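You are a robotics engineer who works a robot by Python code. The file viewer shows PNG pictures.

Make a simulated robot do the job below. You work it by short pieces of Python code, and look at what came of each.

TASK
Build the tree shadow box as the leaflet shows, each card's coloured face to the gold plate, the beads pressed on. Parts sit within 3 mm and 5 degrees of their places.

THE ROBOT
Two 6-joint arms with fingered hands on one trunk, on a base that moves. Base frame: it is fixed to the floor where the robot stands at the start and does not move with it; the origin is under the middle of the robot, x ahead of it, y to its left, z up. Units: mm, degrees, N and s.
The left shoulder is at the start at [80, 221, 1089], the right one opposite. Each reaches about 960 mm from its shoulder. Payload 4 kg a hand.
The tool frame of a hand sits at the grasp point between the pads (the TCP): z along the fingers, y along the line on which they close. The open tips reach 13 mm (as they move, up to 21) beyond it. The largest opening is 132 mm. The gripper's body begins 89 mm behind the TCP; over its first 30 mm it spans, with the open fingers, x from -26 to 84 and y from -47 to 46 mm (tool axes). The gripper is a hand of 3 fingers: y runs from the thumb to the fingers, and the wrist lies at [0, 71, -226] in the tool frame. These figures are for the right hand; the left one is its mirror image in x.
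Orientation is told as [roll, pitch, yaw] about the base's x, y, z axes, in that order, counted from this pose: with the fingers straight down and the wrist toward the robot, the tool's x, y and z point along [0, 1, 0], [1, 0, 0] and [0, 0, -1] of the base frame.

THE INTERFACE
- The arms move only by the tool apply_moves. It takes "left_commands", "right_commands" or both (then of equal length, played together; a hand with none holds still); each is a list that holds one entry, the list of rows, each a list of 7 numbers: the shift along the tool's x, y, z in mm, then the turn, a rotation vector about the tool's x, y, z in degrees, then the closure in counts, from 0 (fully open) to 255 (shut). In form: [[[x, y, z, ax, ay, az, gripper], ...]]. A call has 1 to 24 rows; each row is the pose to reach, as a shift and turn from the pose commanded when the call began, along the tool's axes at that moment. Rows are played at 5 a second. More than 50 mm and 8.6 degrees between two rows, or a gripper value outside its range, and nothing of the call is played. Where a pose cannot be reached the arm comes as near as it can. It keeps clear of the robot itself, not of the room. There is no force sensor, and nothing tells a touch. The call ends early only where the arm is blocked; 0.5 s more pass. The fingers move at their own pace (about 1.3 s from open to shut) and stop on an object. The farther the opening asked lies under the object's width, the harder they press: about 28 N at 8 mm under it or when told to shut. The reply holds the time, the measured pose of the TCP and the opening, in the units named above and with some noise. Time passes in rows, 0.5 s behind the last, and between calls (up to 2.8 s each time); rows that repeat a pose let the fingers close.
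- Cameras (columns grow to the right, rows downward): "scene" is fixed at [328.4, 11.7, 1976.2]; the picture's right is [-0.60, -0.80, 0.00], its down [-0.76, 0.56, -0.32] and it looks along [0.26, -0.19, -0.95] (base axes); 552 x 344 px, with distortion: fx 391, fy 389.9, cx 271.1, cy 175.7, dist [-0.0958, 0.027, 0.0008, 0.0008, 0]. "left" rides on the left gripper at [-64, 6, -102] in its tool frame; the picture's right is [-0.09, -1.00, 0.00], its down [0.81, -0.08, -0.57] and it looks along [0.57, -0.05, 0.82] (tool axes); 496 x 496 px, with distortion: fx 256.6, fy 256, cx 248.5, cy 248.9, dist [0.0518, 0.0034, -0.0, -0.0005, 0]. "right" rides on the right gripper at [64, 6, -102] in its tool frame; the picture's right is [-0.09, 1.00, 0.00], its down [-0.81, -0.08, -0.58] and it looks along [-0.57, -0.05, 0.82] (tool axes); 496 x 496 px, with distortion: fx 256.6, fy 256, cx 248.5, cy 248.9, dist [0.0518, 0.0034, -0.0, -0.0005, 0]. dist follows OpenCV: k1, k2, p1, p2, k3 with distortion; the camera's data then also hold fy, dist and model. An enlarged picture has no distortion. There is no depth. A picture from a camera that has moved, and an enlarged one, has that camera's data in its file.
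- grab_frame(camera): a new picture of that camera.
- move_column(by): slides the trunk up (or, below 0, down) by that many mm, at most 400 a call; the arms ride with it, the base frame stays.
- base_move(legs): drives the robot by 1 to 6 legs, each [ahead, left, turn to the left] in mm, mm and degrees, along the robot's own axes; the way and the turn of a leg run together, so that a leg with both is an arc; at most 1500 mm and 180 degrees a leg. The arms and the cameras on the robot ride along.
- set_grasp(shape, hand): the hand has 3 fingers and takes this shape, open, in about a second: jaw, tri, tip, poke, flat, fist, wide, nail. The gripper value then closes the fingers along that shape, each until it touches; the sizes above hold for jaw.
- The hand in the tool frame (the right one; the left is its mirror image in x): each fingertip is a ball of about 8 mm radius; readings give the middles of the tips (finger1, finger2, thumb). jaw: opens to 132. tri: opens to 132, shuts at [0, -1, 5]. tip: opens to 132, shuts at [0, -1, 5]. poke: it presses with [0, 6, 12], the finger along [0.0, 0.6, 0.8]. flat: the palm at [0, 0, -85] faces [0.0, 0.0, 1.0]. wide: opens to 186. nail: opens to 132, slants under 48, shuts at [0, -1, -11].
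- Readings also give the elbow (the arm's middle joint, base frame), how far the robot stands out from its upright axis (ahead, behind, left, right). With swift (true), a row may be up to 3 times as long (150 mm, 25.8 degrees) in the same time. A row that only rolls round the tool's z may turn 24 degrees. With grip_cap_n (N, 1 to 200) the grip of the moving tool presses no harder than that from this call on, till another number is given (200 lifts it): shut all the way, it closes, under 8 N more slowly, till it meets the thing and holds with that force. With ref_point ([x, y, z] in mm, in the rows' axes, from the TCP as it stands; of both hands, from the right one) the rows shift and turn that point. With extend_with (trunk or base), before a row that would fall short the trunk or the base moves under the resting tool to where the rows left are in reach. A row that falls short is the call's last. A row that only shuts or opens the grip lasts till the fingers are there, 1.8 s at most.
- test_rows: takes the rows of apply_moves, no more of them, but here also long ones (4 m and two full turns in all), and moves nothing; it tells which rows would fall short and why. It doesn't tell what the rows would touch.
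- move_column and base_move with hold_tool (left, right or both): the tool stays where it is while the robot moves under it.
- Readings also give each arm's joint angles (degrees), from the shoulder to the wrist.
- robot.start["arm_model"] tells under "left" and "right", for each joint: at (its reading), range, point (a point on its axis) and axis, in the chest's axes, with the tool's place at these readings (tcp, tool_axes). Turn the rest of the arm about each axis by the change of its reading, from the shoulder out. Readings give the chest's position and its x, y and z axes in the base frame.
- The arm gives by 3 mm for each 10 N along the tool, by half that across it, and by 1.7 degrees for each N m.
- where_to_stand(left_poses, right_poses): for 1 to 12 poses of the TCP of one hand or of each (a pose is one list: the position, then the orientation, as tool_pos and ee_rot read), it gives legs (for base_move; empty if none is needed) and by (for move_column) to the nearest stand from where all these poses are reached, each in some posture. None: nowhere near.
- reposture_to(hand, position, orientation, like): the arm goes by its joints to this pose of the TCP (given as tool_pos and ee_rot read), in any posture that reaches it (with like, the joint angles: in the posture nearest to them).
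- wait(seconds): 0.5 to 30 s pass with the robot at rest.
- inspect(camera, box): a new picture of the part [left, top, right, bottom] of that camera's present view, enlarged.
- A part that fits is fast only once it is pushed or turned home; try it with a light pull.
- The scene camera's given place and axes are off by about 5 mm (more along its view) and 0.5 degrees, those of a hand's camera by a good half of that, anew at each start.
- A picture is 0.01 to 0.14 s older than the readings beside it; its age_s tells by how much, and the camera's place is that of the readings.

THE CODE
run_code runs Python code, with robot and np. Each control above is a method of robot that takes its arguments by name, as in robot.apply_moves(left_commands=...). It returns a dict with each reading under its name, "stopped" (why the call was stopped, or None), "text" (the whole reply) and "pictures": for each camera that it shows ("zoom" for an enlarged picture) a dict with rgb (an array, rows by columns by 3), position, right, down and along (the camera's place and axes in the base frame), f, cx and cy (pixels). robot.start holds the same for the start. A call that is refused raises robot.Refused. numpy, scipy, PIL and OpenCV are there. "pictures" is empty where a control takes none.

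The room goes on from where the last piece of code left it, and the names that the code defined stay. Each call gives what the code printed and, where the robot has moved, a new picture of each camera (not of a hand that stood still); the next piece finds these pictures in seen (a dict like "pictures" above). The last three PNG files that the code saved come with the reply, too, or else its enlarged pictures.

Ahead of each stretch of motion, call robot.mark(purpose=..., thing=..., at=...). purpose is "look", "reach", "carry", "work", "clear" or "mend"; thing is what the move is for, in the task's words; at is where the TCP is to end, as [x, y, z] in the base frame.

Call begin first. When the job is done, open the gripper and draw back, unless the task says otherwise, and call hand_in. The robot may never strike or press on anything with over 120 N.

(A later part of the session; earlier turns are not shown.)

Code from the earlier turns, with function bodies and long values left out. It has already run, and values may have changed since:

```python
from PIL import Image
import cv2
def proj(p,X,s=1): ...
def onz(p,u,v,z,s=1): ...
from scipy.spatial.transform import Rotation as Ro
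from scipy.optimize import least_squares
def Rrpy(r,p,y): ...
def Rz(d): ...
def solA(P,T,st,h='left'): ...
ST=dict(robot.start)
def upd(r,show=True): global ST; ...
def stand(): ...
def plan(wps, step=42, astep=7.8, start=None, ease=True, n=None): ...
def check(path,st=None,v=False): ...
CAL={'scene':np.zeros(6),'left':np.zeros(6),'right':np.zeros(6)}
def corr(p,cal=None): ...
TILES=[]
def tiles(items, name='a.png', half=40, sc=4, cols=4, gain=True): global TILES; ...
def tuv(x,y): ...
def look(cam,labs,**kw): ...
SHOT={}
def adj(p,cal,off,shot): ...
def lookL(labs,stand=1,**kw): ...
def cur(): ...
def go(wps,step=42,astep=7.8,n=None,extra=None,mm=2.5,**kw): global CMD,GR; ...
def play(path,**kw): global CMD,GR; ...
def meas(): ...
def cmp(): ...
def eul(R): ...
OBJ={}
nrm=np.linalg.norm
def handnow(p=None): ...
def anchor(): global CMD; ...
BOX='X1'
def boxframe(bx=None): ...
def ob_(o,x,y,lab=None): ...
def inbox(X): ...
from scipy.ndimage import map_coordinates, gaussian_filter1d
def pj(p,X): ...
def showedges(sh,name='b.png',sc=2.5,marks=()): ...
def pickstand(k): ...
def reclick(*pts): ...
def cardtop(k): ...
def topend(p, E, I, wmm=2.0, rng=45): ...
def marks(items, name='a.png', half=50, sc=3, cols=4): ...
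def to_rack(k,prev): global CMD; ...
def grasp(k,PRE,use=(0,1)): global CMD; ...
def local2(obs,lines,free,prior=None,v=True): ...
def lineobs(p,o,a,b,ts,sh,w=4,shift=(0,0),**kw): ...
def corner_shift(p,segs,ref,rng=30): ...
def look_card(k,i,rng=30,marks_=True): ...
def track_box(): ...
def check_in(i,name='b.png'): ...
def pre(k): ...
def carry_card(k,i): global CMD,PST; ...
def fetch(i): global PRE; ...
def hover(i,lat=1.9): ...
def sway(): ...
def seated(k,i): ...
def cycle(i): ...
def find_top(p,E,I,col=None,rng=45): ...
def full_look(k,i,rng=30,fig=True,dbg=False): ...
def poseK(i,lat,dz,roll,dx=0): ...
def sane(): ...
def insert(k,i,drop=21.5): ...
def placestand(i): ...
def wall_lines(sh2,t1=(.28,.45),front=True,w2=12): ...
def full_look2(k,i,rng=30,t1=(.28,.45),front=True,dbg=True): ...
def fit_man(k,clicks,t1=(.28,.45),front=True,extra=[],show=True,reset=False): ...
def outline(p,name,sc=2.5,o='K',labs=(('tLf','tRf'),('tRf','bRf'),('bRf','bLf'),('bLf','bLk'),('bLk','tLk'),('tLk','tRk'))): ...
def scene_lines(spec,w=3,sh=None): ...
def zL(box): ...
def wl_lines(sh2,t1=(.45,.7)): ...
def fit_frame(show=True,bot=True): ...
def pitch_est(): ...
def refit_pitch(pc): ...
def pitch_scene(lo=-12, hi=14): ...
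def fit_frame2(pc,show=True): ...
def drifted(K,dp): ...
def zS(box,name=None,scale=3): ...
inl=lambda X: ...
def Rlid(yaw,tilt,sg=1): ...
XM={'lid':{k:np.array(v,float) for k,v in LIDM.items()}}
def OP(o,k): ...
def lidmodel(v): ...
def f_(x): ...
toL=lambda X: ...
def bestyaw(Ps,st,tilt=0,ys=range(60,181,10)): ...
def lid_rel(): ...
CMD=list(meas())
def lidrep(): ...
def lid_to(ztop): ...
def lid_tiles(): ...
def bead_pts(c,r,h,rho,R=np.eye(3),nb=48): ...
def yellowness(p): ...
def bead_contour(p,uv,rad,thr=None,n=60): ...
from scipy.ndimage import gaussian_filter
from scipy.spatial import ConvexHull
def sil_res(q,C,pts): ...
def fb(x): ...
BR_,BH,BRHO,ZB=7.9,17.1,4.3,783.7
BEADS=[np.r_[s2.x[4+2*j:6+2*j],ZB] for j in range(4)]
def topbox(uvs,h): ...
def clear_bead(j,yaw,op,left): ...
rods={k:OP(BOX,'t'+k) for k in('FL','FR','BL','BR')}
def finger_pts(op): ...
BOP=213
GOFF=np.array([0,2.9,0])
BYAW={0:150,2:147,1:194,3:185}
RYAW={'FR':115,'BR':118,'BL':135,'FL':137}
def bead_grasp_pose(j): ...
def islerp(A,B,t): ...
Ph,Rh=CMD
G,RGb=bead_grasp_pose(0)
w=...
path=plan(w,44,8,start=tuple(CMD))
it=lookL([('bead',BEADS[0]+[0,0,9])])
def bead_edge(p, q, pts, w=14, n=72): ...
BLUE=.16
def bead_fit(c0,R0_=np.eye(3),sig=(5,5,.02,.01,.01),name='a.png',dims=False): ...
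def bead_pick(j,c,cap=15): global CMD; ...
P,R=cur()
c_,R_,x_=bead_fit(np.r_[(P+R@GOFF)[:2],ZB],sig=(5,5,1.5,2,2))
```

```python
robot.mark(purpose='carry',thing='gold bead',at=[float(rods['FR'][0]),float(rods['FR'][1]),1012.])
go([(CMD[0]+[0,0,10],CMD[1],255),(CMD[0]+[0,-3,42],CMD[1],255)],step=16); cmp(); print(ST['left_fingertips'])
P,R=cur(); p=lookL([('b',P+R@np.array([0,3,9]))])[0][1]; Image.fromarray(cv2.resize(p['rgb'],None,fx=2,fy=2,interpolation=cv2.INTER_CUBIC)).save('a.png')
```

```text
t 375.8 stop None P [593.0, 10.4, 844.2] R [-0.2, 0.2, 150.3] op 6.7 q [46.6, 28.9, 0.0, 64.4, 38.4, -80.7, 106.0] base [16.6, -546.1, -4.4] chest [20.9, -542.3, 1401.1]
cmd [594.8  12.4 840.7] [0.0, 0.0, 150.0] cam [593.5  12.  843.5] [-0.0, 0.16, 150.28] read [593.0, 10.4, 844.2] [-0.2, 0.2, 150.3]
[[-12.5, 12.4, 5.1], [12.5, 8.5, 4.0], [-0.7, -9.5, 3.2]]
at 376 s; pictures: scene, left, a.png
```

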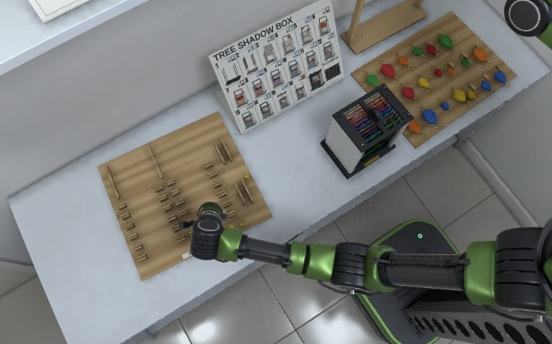

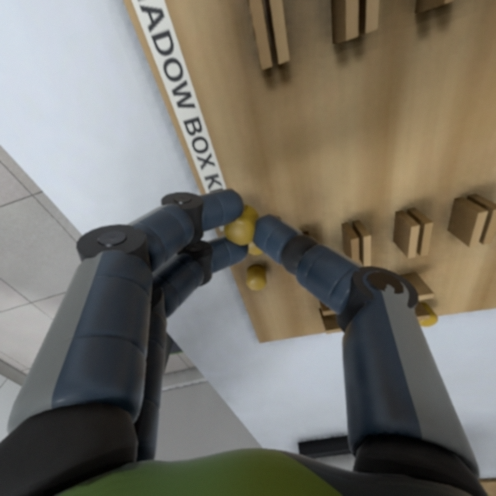

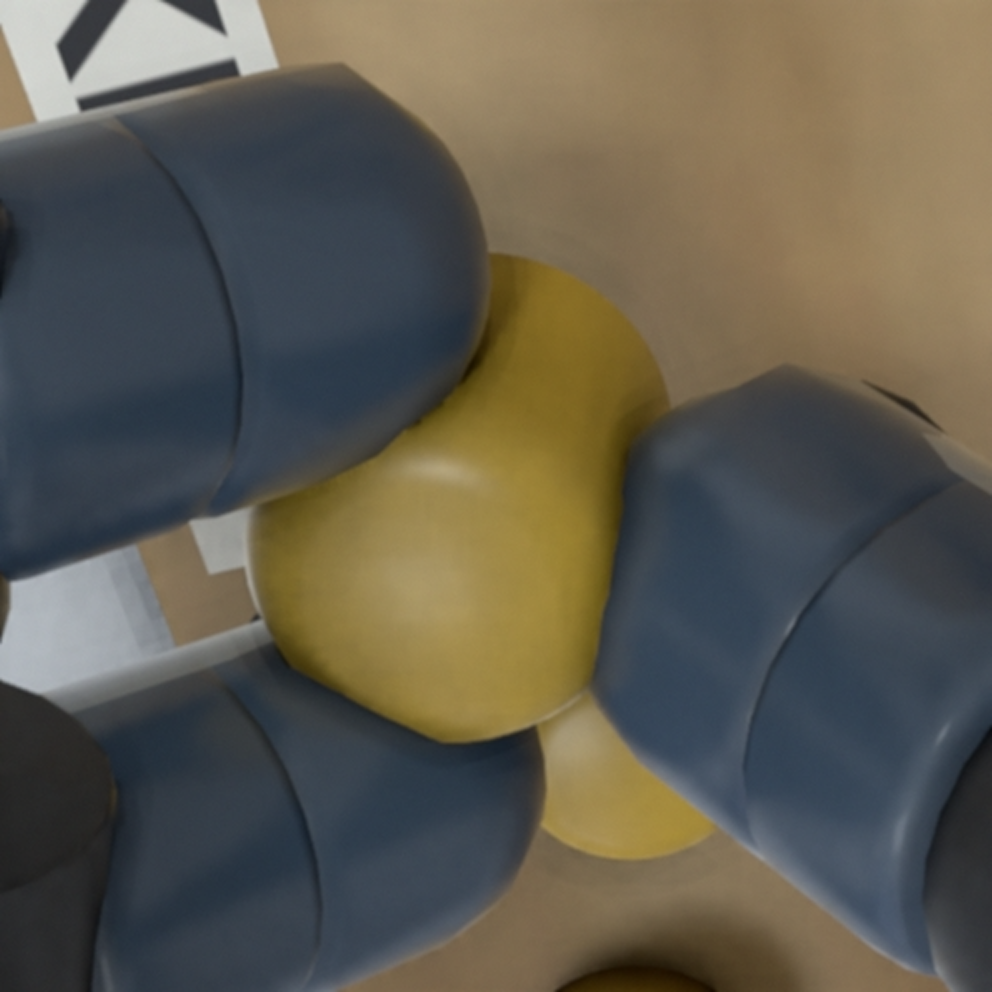

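```python
def bead_edge(p,q,pts,w=14,n=100):
    uv=proj(q,pts); Hh=uv[ConvexHull(uv).vertices]; Hh=np.vstack([Hh,Hh[:1]]); s_=np.r_[0,np.cumsum(nrm(np.diff(Hh,axis=0),axis=1))]; tt=np.linspace(0,s_[-1],n,endpoint=False)
    C=np.stack([np.interp(tt,s_,Hh[:,k]) for k in(0,1)],1); T_=np.roll(C,-1,0)-np.roll(C,1,0); N=np.stack([T_[:,1],-T_[:,0]],1); N/=nrm(N,axis=1)[:,None]; N*=np.sign(((C-C.mean(0))*N).sum(1))[:,None]
    im=gaussian_filter(p['rgb'].astype(float),(.9,.9,0)); Y=(im[...,0]+im[...,1])/2-im[...,2]; Lm=im.mean(2); Bl=np.log(im[...,2]+5)-np.log(im[...,0]+5); out=[]; ss=np.arange(-w,w+.01,.25)
    from scipy.ndimage import binary_dilation, binary_opening
    Fm=binary_dilation(binary_opening(Bl>BLUE,iterations=4),iterations=FD)
    for c_,n_ in zip(C,N):
        Q=(c_+ss[:,None]*n_).T[::-1]; g=gaussian_filter1d(map_coordinates(Y,Q,order=1,mode='nearest'),4,order=1); gl=gaussian_filter1d(map_coordinates(Lm,Q,order=1,mode='nearest'),4,order=1); sc_=np.hypot(np.minimum(g,0),.6*gl); k=np.argmax(sc_)
        if k<4 or k>len(ss)-5: continue
        X=c_+ss[k]*n_; ins=map_coordinates(Y,(X-8*n_)[::-1,None],order=1)[0]; yo=map_coordinates(Y,(X+6*n_)[::-1,None],order=1,mode='nearest')[0]
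        if ins-yo>8 and 0<X[0]<495 and 0<X[1]<495 and not Fm[int(X[1]),int(X[0])]: out.append(X)
    return np.array(out)
BLUE=.25; FD=9
def bead_in_hand(g0=((0,2.8,17.8),(.08,.22)),name='a.png',sig=(1.5,3,2,8,8)):
    P,R=handnow(); up=R@np.array([g0[1][0],g0[1][1],-1]); up/=nrm(up); ax=np.cross([0,0,1],up); R0_=Ro.from_rotvec(ax/max(nrm(ax),1e-9)*np.arcsin(nrm(ax))).as_matrix()
    c_,R_,x_=bead_fit(P+R@np.array(g0[0]),R0_,sig=sig,name=name); a=R.T@R_[:,2]; g=(R.T@(c_-P),a[:2]/-a[2]); print('bead bottom in hand',g[0].round(2).tolist(),'lean x,y deg',np.degrees(np.arctan(g[1])).round(1).tolist()); return g
gB=bead_in_hand(sig=(2,2,2,8,8)); gB=bead_in_hand(gB,sig=(2,2,2,8,8))
```

```text
bead fit n 62 rms 2.73 [-0.31, 0.28, -4.51, 22.95, -10.32, -0.0, 0.0, -0.0]
bead bottom in hand [-0.09, 3.22, 22.3] lean x,y deg [29.5, 11.6]
bead fit n 63 rms 2.78 [-0.06, -0.18, -0.12, -1.01, 0.36, -0.0, 0.0, -0.0]
bead bottom in hand [0.1, 3.18, 22.43] lean x,y deg [28.4, 11.6]
at 376 s; pictures: a.png
```

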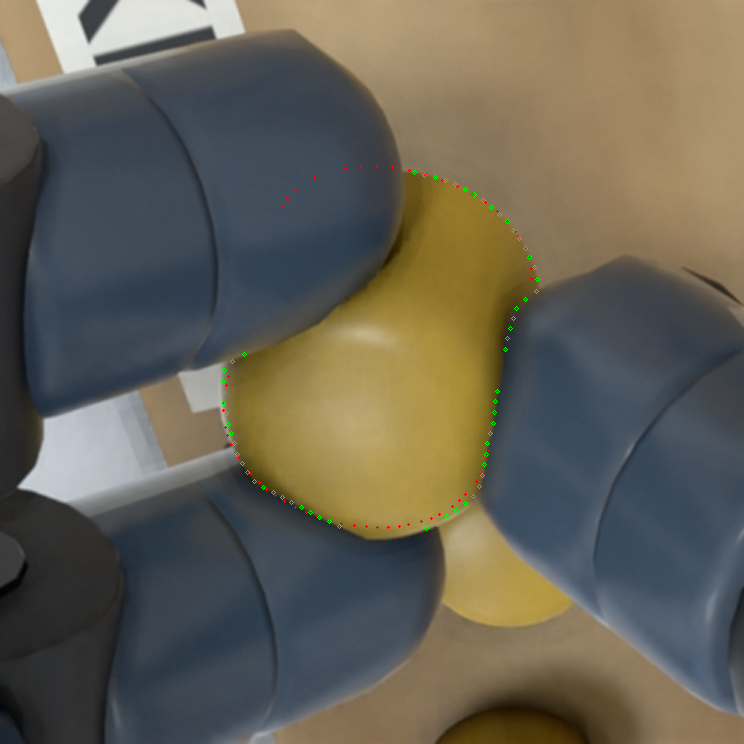

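```python
def refine_pts(p,C,cen,w=4):
    im=gaussian_filter(p['rgb'].astype(float),(.8,.8,0)); out=[]; ss=np.arange(-w,w+.01,.25)
    for c_ in C:
        n_=(c_-cen)/nrm(c_-cen); Q=(c_+ss[:,None]*n_).T[::-1]; g=nrm(np.stack([gaussian_filter1d(map_coordinates(im[...,k],Q,order=1),3,order=1) for k in range(3)],1),axis=1); out.append(c_+ss[np.argmax(g)]*n_)
    return np.array(out)
def bead_fit_pts(p,C,g0,sig=(2,2,2,8,8),name='a.png'):
    P,R=handnow(); q=adj(p,CAL,{},SHOT)
    def mk(x):
        up=R@np.array([np.tan(np.radians(x[3])),np.tan(np.radians(x[4])),-1]); up/=nrm(up); ax=np.cross([0,0,1],up); R0_=Ro.from_rotvec(ax/max(nrm(ax),1e-9)*np.arcsin(nrm(ax))).as_matrix()
        return bead_pts(P+R@x[:3],BR_,BH,BRHO,R0_)
    g0=np.array(g0,float); s_=least_squares(lambda x:np.r_[sil_res(q,C,mk(x))/.9,(x-g0)/np.array(sig)],g0,loss='soft_l1'); x=s_.x; cov=np.linalg.inv(s_.jac.T@s_.jac)
    print('bead in hand',x.round(2).tolist(),'sd',np.sqrt(np.diag(cov)).round(2).tolist(),'rms',sil_res(q,C,mk(x)).std().round(2),'n',len(C))
    im=cv2.resize(p['rgb'],None,fx=1.5,fy=1.5,interpolation=cv2.INTER_CUBIC); uv=proj(q,mk(x))
    for u_ in uv[ConvexHull(uv).vertices]: cv2.circle(im,tuple(int(v) for v in (u_+.5)*1.5),1,(255,0,0),-1)
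    for u_ in C: cv2.circle(im,tuple(int(v) for v in (u_+.5)*1.5),2,(0,255,0),1)
    if name: Image.fromarray(im).save(name)
    return x
C=(np.array([(495,253),(530,258),(570,274),(610,302),(640,338),(660,375),(667,400),(252,515),(246,545),(247,580),(256,612),(470,742),(500,737),(545,720),(578,696)])+.5)/2-.5
C=refine_pts(p,C,np.array([230,250.]),2)
xB=bead_fit_pts(p,C,(0,2.8,17.8,0,12))
```

```text
bead in hand [-0.08, 3.07, 16.86, 4.59, 9.7] sd [0.23, 0.11, 0.86, 2.61, 0.7] rms 0.37 n 15
at 376 s; pictures: a.png
```

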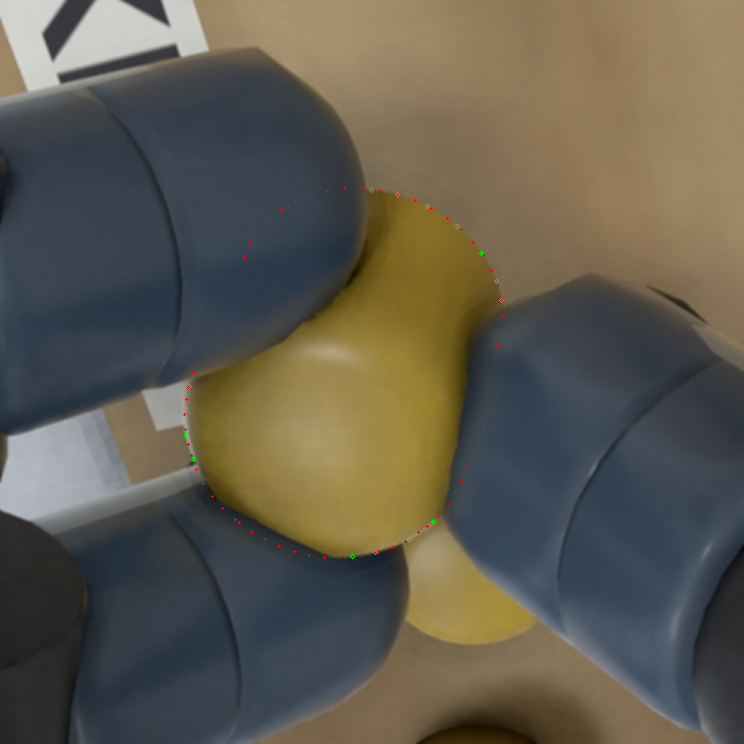

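```python
def bead_hand(k,x,dz,yaw=None):
    # hand pose that stands the bead (pose x in the hand) upright with its foot dz above the rod's tip
    R_=Rrpy(0,0,RYAW[k] if yaw is None else yaw); up=R_@np.array([np.tan(np.radians(x[3])),np.tan(np.radians(x[4])),-1]); up/=nrm(up); ax=np.cross(up,[0,0,1]); R_=Ro.from_rotvec(ax/max(nrm(ax),1e-9)*np.arcsin(nrm(ax))).as_matrix()@R_
    return OP(BOX,'t'+k)+[0,0,dz]-R_@np.array(x[:3]),R_
xB[3]=3.5
print([(y,[round(solA(*bead_hand('FR',xB,dz,y),stand())[0]) for dz in(-10,20,45)]) for y in range(100,135,5)])
print([(y,[round(solA(*bead_hand('BR',xB,dz,y),stand())[0]) for dz in(-10,20,45)]) for y in range(100,145,5)])
print([(y,[round(solA(*bead_hand('FL',xB,dz,y),stand())[0]) for dz in(-10,20,45)]) for y in range(110,155,5)])
print([(y,[round(solA(*bead_hand('BL',xB,dz,y),stand())[0]) for dz in(-10,20,45)]) for y in range(110,160,5)])
```

```text
[(100, [8, 4, 0]), (105, [9, 5, 2]), (110, [10, 6, 3]), (115, [12, 7, 4]), (120, [12, 8, 5]), (125, [8, 6, 5]), (130, [4, 3, 2])]
[(100, [13, 10, 7]), (105, [15, 11, 9]), (110, [17, 13, 10]), (115, [18, 14, 11]), (120, [18, 15, 12]), (125, [14, 13, 12]), (130, [10, 9, 8]), (135, [5, 5, 4]), (140, [1, 0, 0])]
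[(110, [0, -4, -7]), (115, [2, -2, -6]), (120, [4, -1, -4]), (125, [5, 1, -3]), (130, [7, 2, -2]), (135, [8, 3, -1]), (140, [9, 4, 0]), (145, [7, 5, 1]), (150, [3, 2, 1])]
[(110, [6, 3, 0]), (115, [8, 5, 2]), (120, [10, 6, 3]), (125, [12, 8, 5]), (130, [13, 9, 6]), (135, [14, 10, 7]), (140, [15, 11, 8]), (145, [10, 9, 8]), (150, [6, 5, 4]), (155, [2, 1, 1])]
at 376 s; pictures: none, as the robot has not moved
```

```python
for dcz in (0,40,60,80,100):
    st=list(stand()); st[3]+=dcz
    print(dcz,'beads',[round(min(solA(BEADS[j]+[0,0,h],Rrpy(0,0,BYAW[j]),st)[0] for h in(12,60))) for j in(1,2,3)],[np.round(solA(BEADS[j]+[0,0,12],Rrpy(0,0,BYAW[j]),st)[1])[3] for j in(1,2,3) if solA(BEADS[j]+[0,0,12],Rrpy(0,0,BYAW[j]),st)[1] is not None],'rods',{k:round(min(solA(*bead_hand(k,xB,dz),st)[0] for dz in(-10,20,45))) for k in rods})
```

```text
0 beads [17, 31, 8] [np.float64(73.0), np.float64(70.0), np.float64(64.0)] rods {'FL': 0, 'FR': 4, 'BL': 7, 'BR': 12}
40 beads [19, 36, 9] [np.float64(65.0), np.float64(62.0), np.float64(54.0)] rods {'FL': 6, 'FR': 9, 'BL': 12, 'BR': 17}
60 beads [20, 39, 10] [np.float64(60.0), np.float64(57.0), np.float64(48.0)] rods {'FL': 9, 'FR': 12, 'BL': 15, 'BR': 19}
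80 beads [22, 33, 12] [np.float64(54.0), np.float64(51.0), np.float64(40.0)] rods {'FL': 12, 'FR': 15, 'BL': 18, 'BR': 21}
100 beads [23, 26, 13] [np.float64(48.0), np.float64(43.0), np.float64(30.0)] rods {'FL': 16, 'FR': 18, 'BL': 20, 'BR': 22}
at 376 s; pictures: none, as the robot has not moved
```

```python
upd(robot.move_column(by=60)); CMD=list(meas())
def bead_carry(k,x,dz=20):
    Ph,Rh=bead_hand(k,x,dz); P0,R0_=CMD
    robot.mark(purpose='carry',thing='gold bead',at=[float(v) for v in bead_hand(k,x,-9)[0]])
    xm=500 if k[0]=='F' else 612; w=[]
    if P0[2]<860: w.append((np.array([P0[0],P0[1]-4,P0[2]+45]),R0_,255))
    w+=[(np.array([P0[0]*.6+xm*.4,min(P0[1]-100,-150),985]),islerp(R0_,Rh,.4),255)]
    if k[1]=='R': w+=[(np.array([P0[0]*.1+xm*.9,-350,1062]),islerp(R0_,Rh,.72),255),(np.array([xm,Ph[1]+60,1062]),islerp(R0_,Rh,.96),255)]
    else: w+=[(np.array([P0[0]*.1+xm*.9,Ph[1]+70,1054]),islerp(R0_,Rh,.93),255)]
    w+=[(Ph,Rh,255)]
    path=plan(w,42,8,start=tuple(CMD)); mg=check(path); print(len(path),mg,[np.round(p_[0]).tolist() for p_ in path[-9:]]); assert mg>3
    play(path); cmp(); track_box(); print(ST['left_fingertips'])
bead_carry('FR',xB)
P,R=cur(); cb,yb=boxframe(); OBJ['L']=dict(kind='lid',P=cb+[0,0,198.6],R=Rz(yb))
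p=lookL([('b',P+R@np.array([0,3,18]))])[0][1]; Image.fromarray(cv2.resize(p['rgb'],None,fx=2,fy=2,interpolation=cv2.INTER_CUBIC)).save('a.png')
```

```text
t 377.3 stop None P [595.6, 11.2, 904.0] R [-0.2, 0.2, 150.3] op 6.0 q [46.6, 29.0, 0.0, 64.2, 38.5, -80.6, 106.0] base [16.6, -546.1, -4.4] chest [20.9, -542.1, 1460.6]
17 4.3 [[517.0, -302.0, 1055.0], [510.0, -343.0, 1062.0], [507.0, -385.0, 1062.0], [504.0, -427.0, 1062.0], [502.0, -469.0, 1062.0], [500.0, -511.0, 1062.0], [500.0, -553.0, 1060.0], [501.0, -584.0, 1048.0], [501.0, -597.0, 1042.0]]
t 382.1 stop None P [498.0, -598.4, 1046.2] R [3.6, -9.8, 114.6] op 4.3 q [-27.1, 17.0, 0.0, 108.6, 18.9, -100.4, 155.4] base [16.6, -546.1, -4.4] chest [21.6, -543.7, 1461.0]
cmd [ 500.9 -597.4 1042.1] [3.5, -9.68, 114.7] cam [ 497.4 -598.8 1044.2] [3.59, -9.73, 114.74] read [498.0, -598.4, 1046.2] [3.6, -9.8, 114.6]
box moved [0.0, 0.03, 0.0] total [11.3, -1.4, 0.0] -3.47
[[-12.1, 11.1, 4.2], [12.2, 8.4, 5.2], [0.6, -10.5, 4.6]]
at 382 s; pictures: scene, right, left, a.png
```

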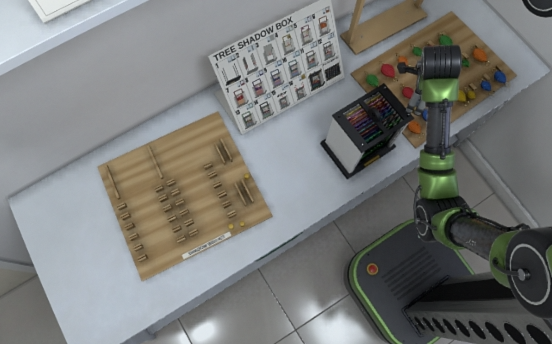

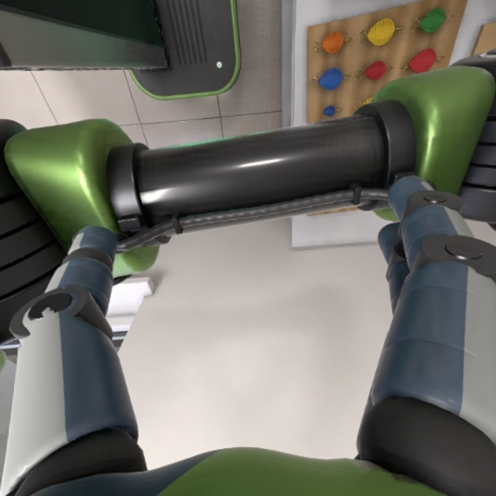

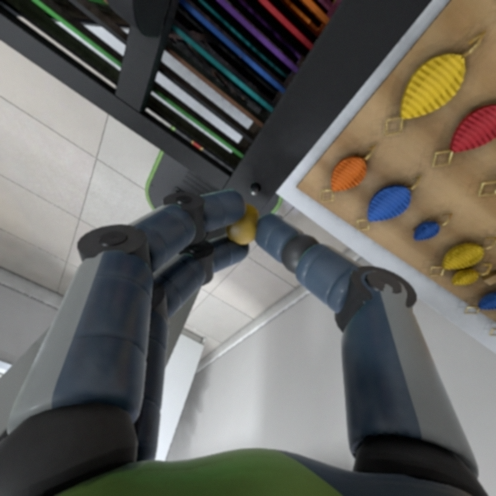

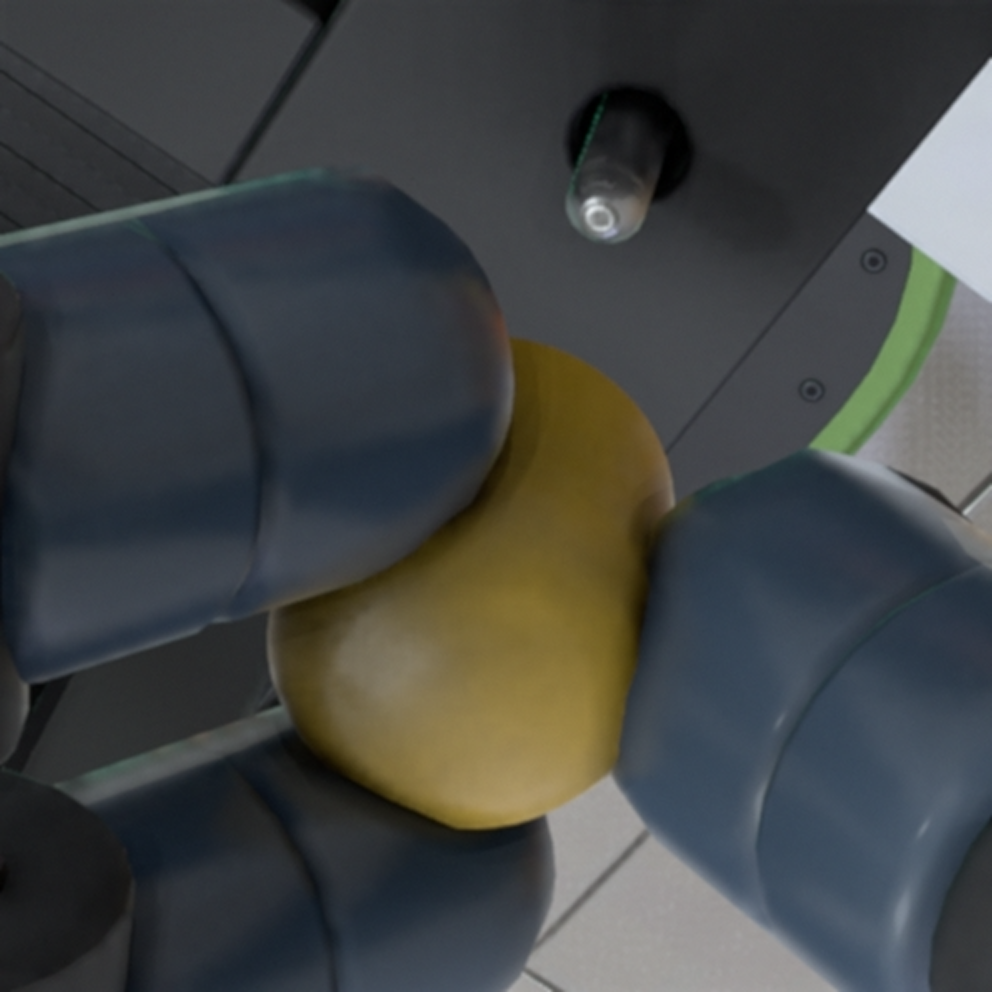

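```python
def px2(l): return (np.array(l,float)+.5)/2-.5
C=refine_pts(p,px2([(518,339),(550,346),(590,367),(625,397),(655,437),(670,475),(675,498),(271,615),(267,650),(271,682),(279,700),(480,829),(520,824),(560,806),(605,776)]),np.array([240,292.]),2)
xB2=bead_fit_pts(p,C,(0,3,17.5,3,10))
tipobs=((BOX,'tFR'),p,px2((599,216))); hole=(('L','hFR'),p,px2((630,146)))
it=lookL([(k,OP('L',k)) for k in('bFR','iFR','hBR','cFR','bFL')])+look('scene',[('bead',cur()[0]+cur()[1]@xB2[:3]),('hFL',OP('L','hFL')),('hBL',OP('L','hBL')),('hBR',OP('L','hBR'))]); tiles(it,'b.png',half=60,sc=3,cols=4)
```

```text
bead in hand [-0.88, 3.12, 15.74, 1.04, 5.4] sd [0.39, 0.11, 1.19, 2.6, 0.74] rms 0.37 n 15
at 382 s; pictures: a.png, b.png
```

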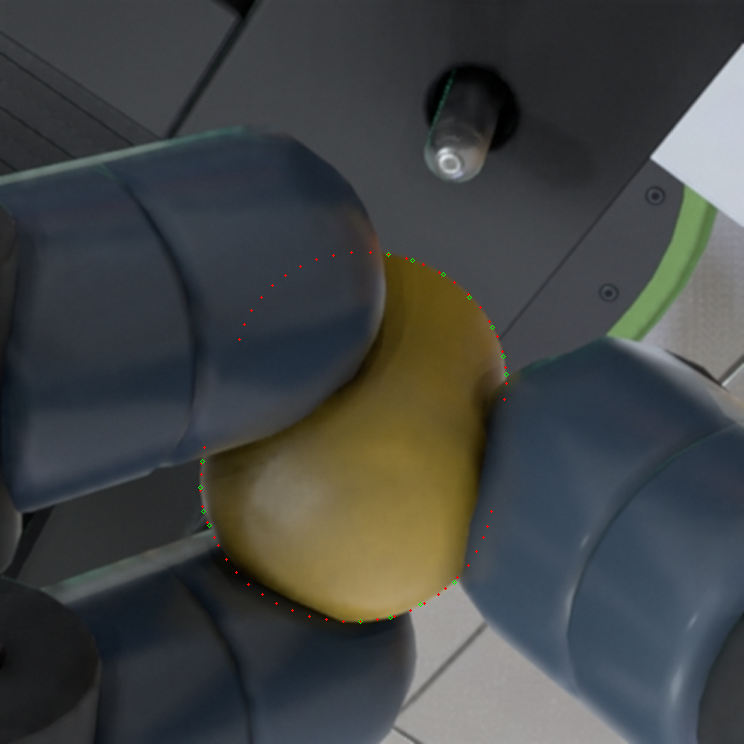

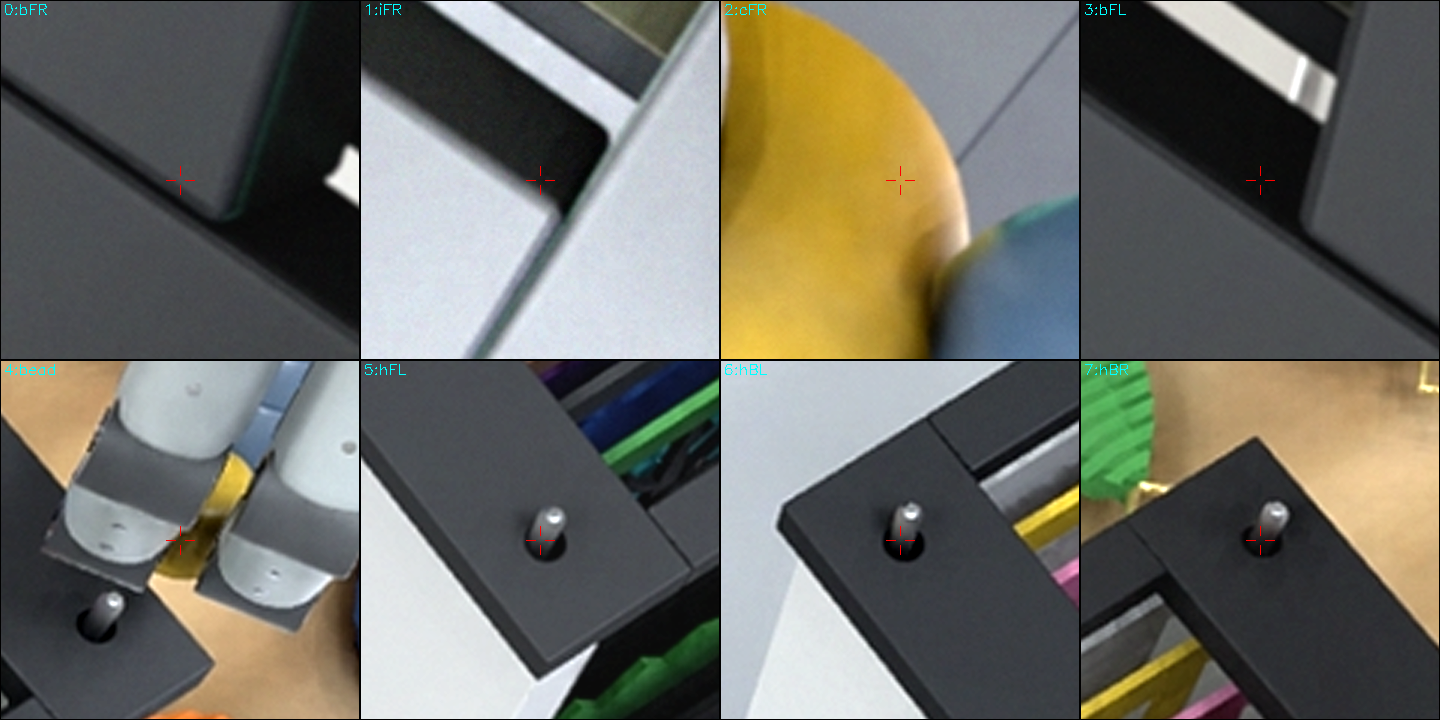

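```python
oSc=[ob_('L',546,545,'hFL'),ob_('L',904,543,'hBL'),ob_('L',1262,540,'hBR'),ob_('L',96,626,'hFR')]
for k,uv in dict(FL=(554,516),BL=(911,511),BR=(1276,510),FR=(114,600)).items():
    l_,p_,u_=tuv(*uv); print(k,(u_-pj(p_,OP(BOX,'t'+k))).round(2))
oH=[ob_('L',230,226),ob_('L',563,212),ob_('L',1297,228),tipobs,hole]
pSb=TILES[4][1]
local2(oSc+oH,[],['L'],prior={'L':[2,2,.3,.05,.05,1]}); lidrep() if 0 else print(inbox(OBJ['L']['P']),eul(OBJ['L']['R']))
Ph,Rh=handnow(); tiles([('bead',pSb,Ph+Rh@xB2[:3])],'b.png',half=45,sc=8,cols=1)
def bead_model(x,P,R):
    up=R@np.array([np.tan(np.radians(x[3])),np.tan(np.radians(x[4])),-1]); up/=nrm(up); ax=np.cross([0,0,1],up)
    return bead_pts(P+R@x[:3],BR_,BH,BRHO,Ro.from_rotvec(ax/max(nrm(ax),1e-9)*np.arcsin(nrm(ax))).as_matrix())
def draw_hull(name,i,q,pts):
    im=np.array(Image.open(name)); _,_,o_,sc,n_,cols=TILES[i]; uv=proj(q,pts)
    for u_ in uv[ConvexHull(uv).vertices]: cv2.circle(im,tuple(int(round(v)) for v in (u_-o_)*sc+[(i%cols)*n_,(i//cols)*n_]),1,(255,0,0),-1)
    Image.fromarray(im).save(name)
draw_hull('b.png',0,corr(pSb),bead_model(xB2,Ph,Rh))
print('foot minus tip',inbox(Ph+Rh@xB2[:3]),inbox(OP(BOX,'tFR')))
```

```text
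FL [0.6 0.2]
BL [ 0.4 -0.5]
BR [ 0.1 -0.3]
FR [ 0.4 -0.2]
cost 7.5 n 9 0 [(('L', 'bFR'), 'l', [-4.2, -0.3])] {146: [0.3, 0.7, 0.5, 0.0, -0.0, 0.0]}
[-0.6, -0.27, 198.64] [-0.01, -0.01, -3.29]
foot minus tip [-54.6, -82.9, 231.36] [-52.21, -82.31, 207.73]
at 382 s; pictures: b.png
```

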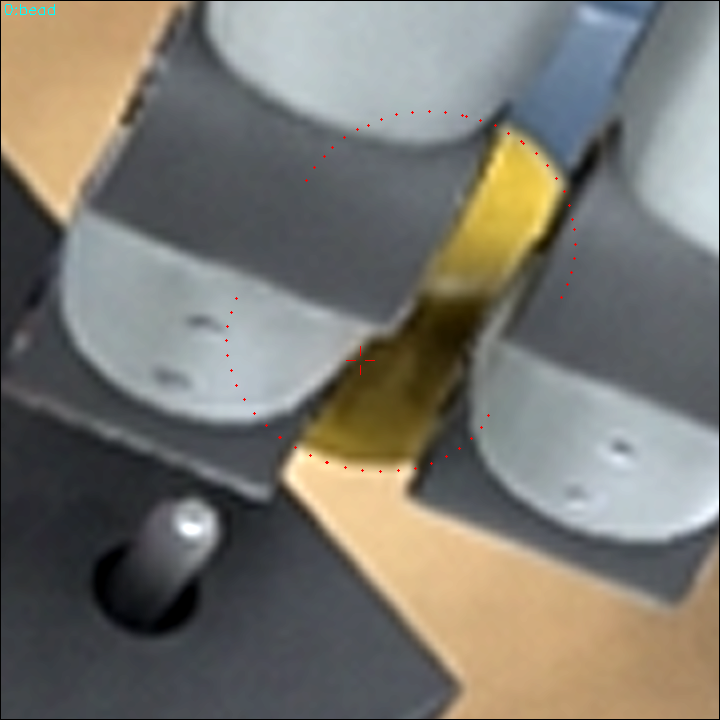

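```python
def rod_tiles(k,x):
    global pH
    P,R=cur(); pH=lookL([('b',P+R@np.array([0,3,18]))])[0][1]; Image.fromarray(cv2.resize(pH['rgb'],None,fx=2,fy=2,interpolation=cv2.INTER_CUBIC)).save('a.png')
    it=lookL([(l,OP('L',l)) for l in FEAT[k]])+look('scene',[('bead',P+R@x[:3])]); tiles(it,'b.png',half=45,sc=4,cols=4)
    if it[-1][0]=='bead': draw_hull('b.png',len(it)-1,corr(it[-1][1]),bead_model(x,P,R))
FEAT={'FR':('bFR','iFR','bFL')}
xB=xB2.copy(); xB[3]=1.; xB[4]=4.7
anchor(); Ph,Rh=bead_hand('FR',xB,3); CMD[0]=CMD[0]-sway()*0
go([(Ph+[0,0,7],Rh,255),(Ph,Rh,255)],step=11,astep=3); cmp(); print(ST['left_fingertips'],sway()); rod_tiles('FR',xB)
```

```text
t 383.4 stop None P [498.9, -596.4, 1024.8] R [0.9, -4.8, 114.9] op 4.3 q [-26.4, 12.3, 0.0, 110.7, 19.5, -92.8, 152.4] base [16.6, -546.1, -4.4] chest [21.7, -543.8, 1461.0]
cmd [ 498.9 -596.7 1024.5] [1.0, -4.7, 114.96] cam [ 498.7 -595.7 1024. ] [0.97, -4.83, 115.06] read [498.9, -596.4, 1024.8] [0.9, -4.8, 114.9]
[[-12.1, 11.1, 4.2], [12.2, 8.4, 5.2], [0.6, -10.5, 4.6]] [-0.2 -1.4  0. ]
at 383 s; pictures: scene, left, a.png, b.png
```

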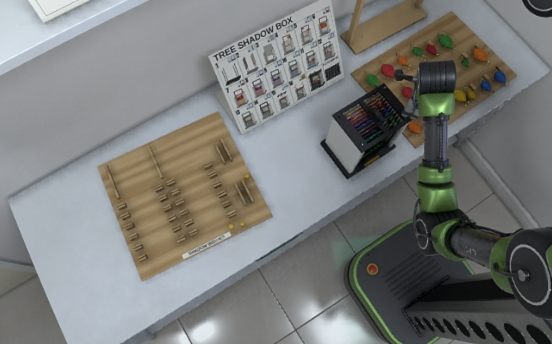

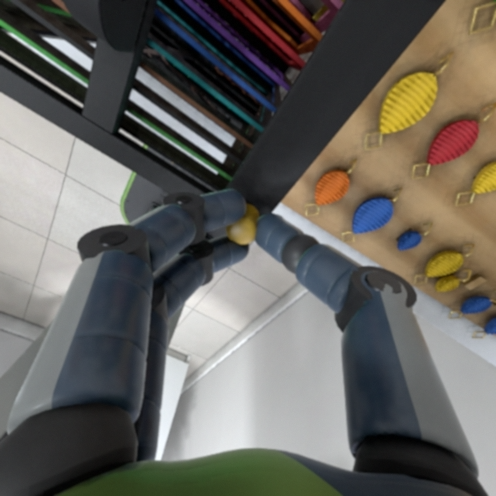

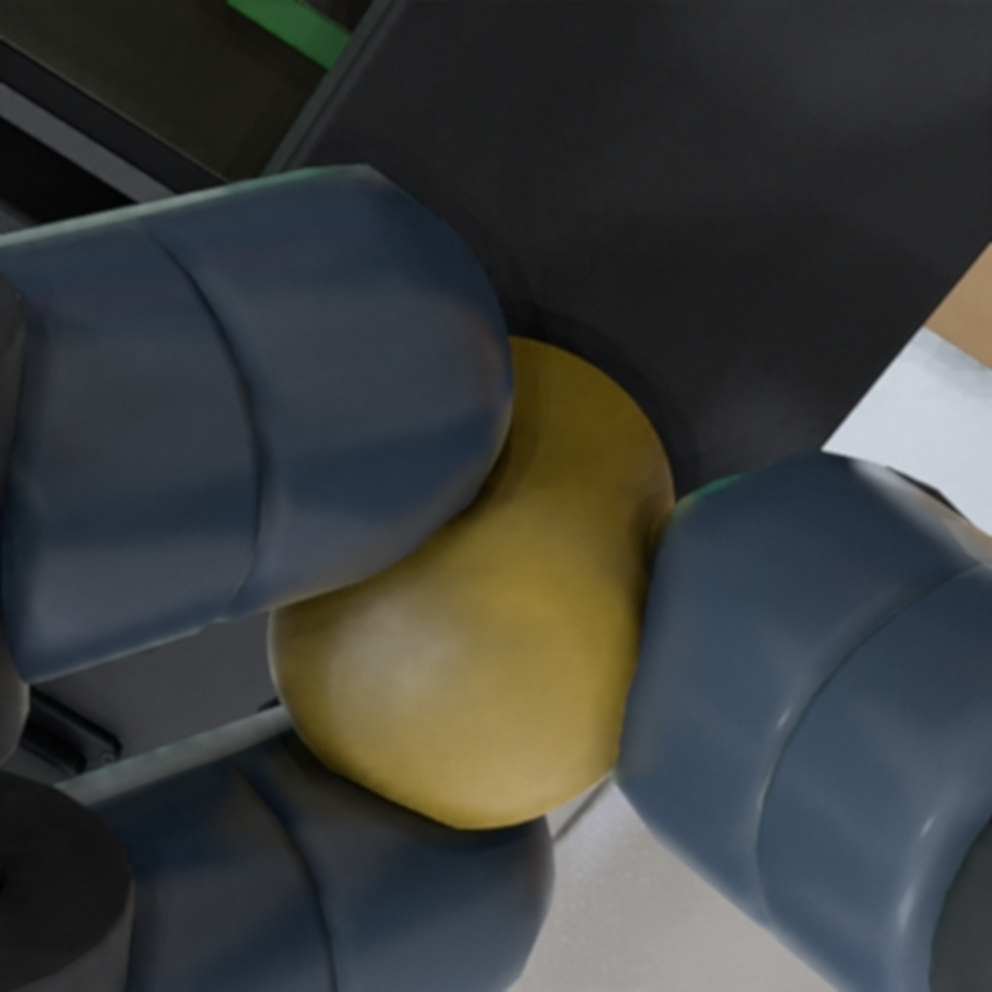

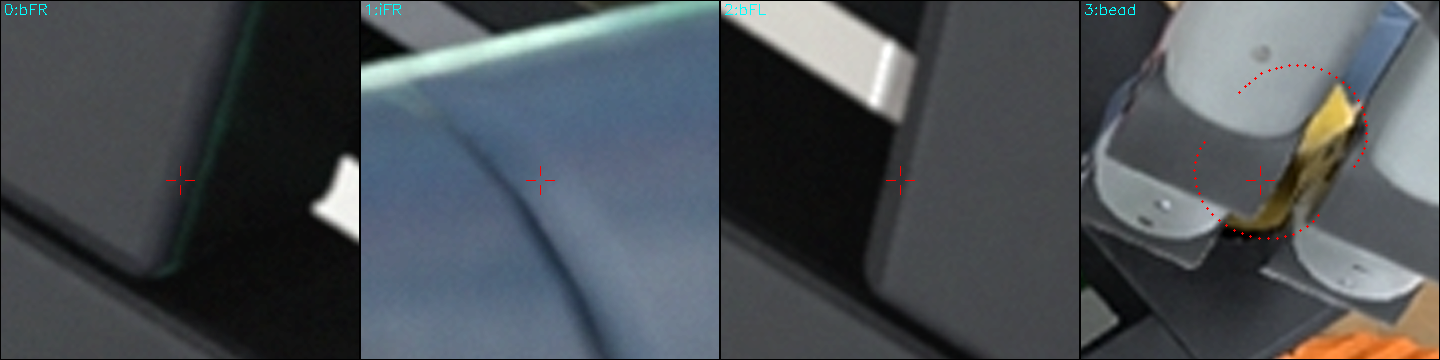

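```python
def lid_lines(spec,sh,w=14,pic=None):
    L=[]
    for a,b,ts in spec:
        A,B_=OP('L',a),OP('L',b); p_=pic or lookL([('e',A+(B_-A)*np.mean(ts))])[0][1]; L+=lineobs(p_,'L',a,b,ts,sh,w=w)
    return L
sh=[]; L1=lid_lines([('cFR','cBR',(.22,.34))],sh,pic=p)
for (o,a,b,ts),p_,ln in L1: print('outer edge in look 1',(OBJ['L']['R'].T@(onz(adj(p_,CAL,{},SHOT),*(ln[0]+ln[1]*40),OBJ['L']['P'][2])-OBJ['L']['P'])).round(2))
for o in oH[:3]: X=OBJ['L']['R'].T@(onz(adj(o[1],CAL,{},SHOT),*o[2],OBJ['L']['P'][2])-OBJ['L']['P']); print(o[0],X.round(2),XM['lid'][o[0][1]].round(2)); XM['lid']['q'+o[0][1]]=X
o2=[ob_('L',164,284,'qbFR'),ob_('L',865,286,'qbFL')]
L2=lid_lines([('cFR','cBR',(.2,.36)),('cFR','cBR',(.55,.75)),('cFR','cFL',(.3,.48))],sh,w=25)
local2(o2,L2,[]); Ph,Rh=handnow(); print('foot',inbox(Ph+Rh@xB[:3]),'tip',inbox(OP(BOX,'tFR'))); showedges(sh,'b.png',.7)
tiles([('bead',TILES[3][1],Ph+Rh@xB[:3])],'c.png',half=45,sc=8,cols=1); draw_hull('c.png',0,corr(TILES[0][1]),bead_model(xB,Ph,Rh))
```

```text
no edge L cFR cBR None
('L', 'bFR') [-55.8  -7.1   0. ] [-56.   -6.8   0. ]
('L', 'iFR') [-56.1 -65.8  -0. ] [-56.  -65.8   0. ]
('L', 'bFL') [-56.1   6.9   0. ] [-56.    6.8   0. ]
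cost 3.5 n 2 3 [] {147: [1.8, 0.1, -0.8, 0.0, -0.1, -0.0]}
foot [-50.57, -80.99, 209.39] tip [-52.21, -82.31, 207.73]
at 383 s; pictures: b.png, c.png
```

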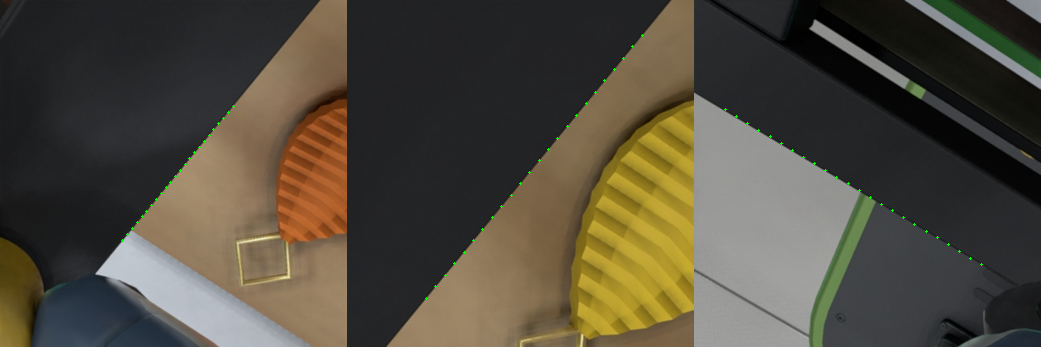

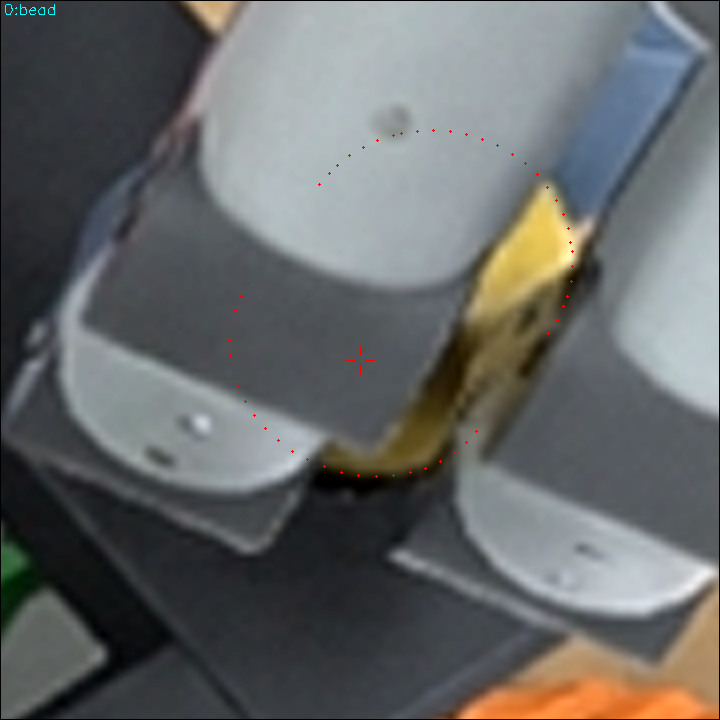

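```python
def near_fit(spec,pts=(),x=None,k=None,w=25,fig=True):
    sh=[]; L=lid_lines(spec,sh,w=w); local2(list(pts),L,[]); sh=[]; L=lid_lines(spec,sh,w=6); local2(list(pts),L,[]); Ph,Rh=handnow()
    e=np.array(inbox(Ph+Rh@x[:3]))-inbox(OP(BOX,'t'+k)); print('foot minus tip',e.round(2).tolist())
    if fig:
        showedges(sh,'b.png',.55); it=look('scene',[('bead',Ph+Rh@x[:3])])+lookL([('b',Ph+Rh@np.array([0,3,12]))]); tiles(it[:1],'c.png',half=45,sc=5,cols=1); draw_hull('c.png',0,corr(it[0][1]),bead_model(x,Ph,Rh)); a=np.array(Image.open('c.png'))
        tiles(it[1:],'c.png',half=225,sc=1,cols=1,gain=False); draw_hull('c.png',0,adj(it[1][1],CAL,{},SHOT),bead_model(x,Ph,Rh)); Image.fromarray(np.hstack([a,np.array(Image.open('c.png'))])).save('c.png')
    return e
SPECS={'FR':[('cFR','cBR',(.2,.36)),('cFR','cBR',(.55,.75)),('cFR','cFL',(.3,.46)),('cFR','cFL',(.55,.7))]}
e0=near_fit(SPECS['FR'],x=xB,k='FR',fig=False)
anchor(); Ph,Rh=bead_hand('FR',xB,1.4); play([(Ph,CMD[1],255)]); cmp(); e=near_fit(SPECS['FR'],x=xB,k='FR')
```

```text
cost 2.2 n 0 4 [] {147: [1.9, 0.2, -1.0, -0.0, -0.0, -0.0]}
cost 2.2 n 0 4 [] {147: [1.9, 0.2, -1.0, -0.0, -0.0, -0.0]}
foot minus tip [1.65, 1.32, 1.5]
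t 384.0 stop None P [498.2, -596.3, 1023.6] R [0.8, -4.7, 114.9] op 4.3 q [-26.6, 12.1, 0.0, 110.9, 19.4, -92.6, 152.5] base [16.6, -546.1, -4.4] chest [21.5, -543.7, 1461.0]
cmd [ 498.9 -596.7 1022.9] [0.93, -4.79, 115.03] cam [ 497.6 -595.7 1022.5] [0.82, -4.77, 114.93] read [498.2, -596.3, 1023.6] [0.8, -4.7, 114.9]
cost 0.6 n 0 4 [] {148: [0.8, -0.5, -0.3, -0.0, -0.0, 0.0]}
cost 0.7 n 0 4 [] {148: [0.8, -0.5, -0.3, -0.0, -0.0, 0.0]}
foot minus tip [-0.45, 0.37, 0.64]
at 384 s; pictures: scene, b.png, c.png
```

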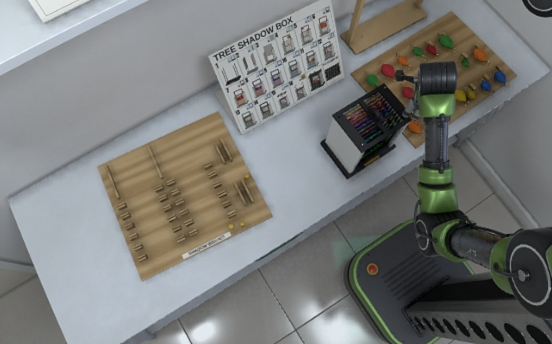

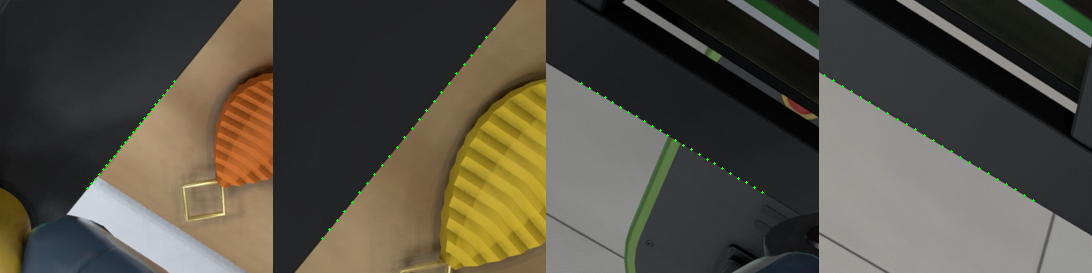

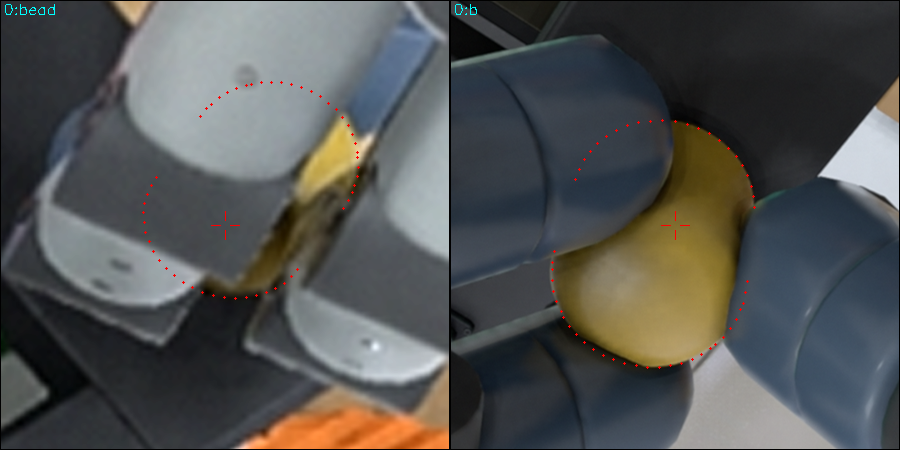

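```python
anchor(); robot.mark(purpose='work',thing='gold bead',at=[float(v) for v in bead_hand('FR',xB,-9.1)[0]])
path=[(bead_hand('FR',xB,z_)[0],CMD[1],255) for z_ in (-1,-3.5,-6,-8.5)]; play(path); cmp(); print(ST['left_fingertips']); track_box(); e=near_fit(SPECS['FR'],x=xB,k='FR')
```

```text
t 385.2 stop None P [500.3, -598.1, 1014.0] R [0.8, -4.7, 114.9] op 4.6 q [-26.7, 11.6, 0.0, 109.8, 19.3, -91.1, 152.1] base [16.6, -546.1, -4.4] chest [21.4, -543.4, 1461.0]
cmd [ 498.9 -596.7 1013. ] [0.82, -4.74, 114.96] cam [ 499.4 -596.  1013.4] [0.84, -4.72, 115.03] read [500.3, -598.1, 1014.0] [0.8, -4.7, 114.9]
[[-12.1, 11.1, 4.2], [12.2, 8.4, 5.2], [0.6, -10.5, 4.6]]
box moved [-0.0, -0.02, 0.0] total [11.3, -1.4, 0.0] -3.47
cost 0.8 n 0 4 [] {149: [-0.1, -1.1, 0.3, -0.0, 0.0, -0.0]}
cost 0.8 n 0 4 [] {149: [-0.1, -1.1, 0.3, -0.0, 0.0, -0.0]}
foot minus tip [0.4, -0.39, -7.78]
at 385 s; pictures: scene, left, b.png, c.png
```

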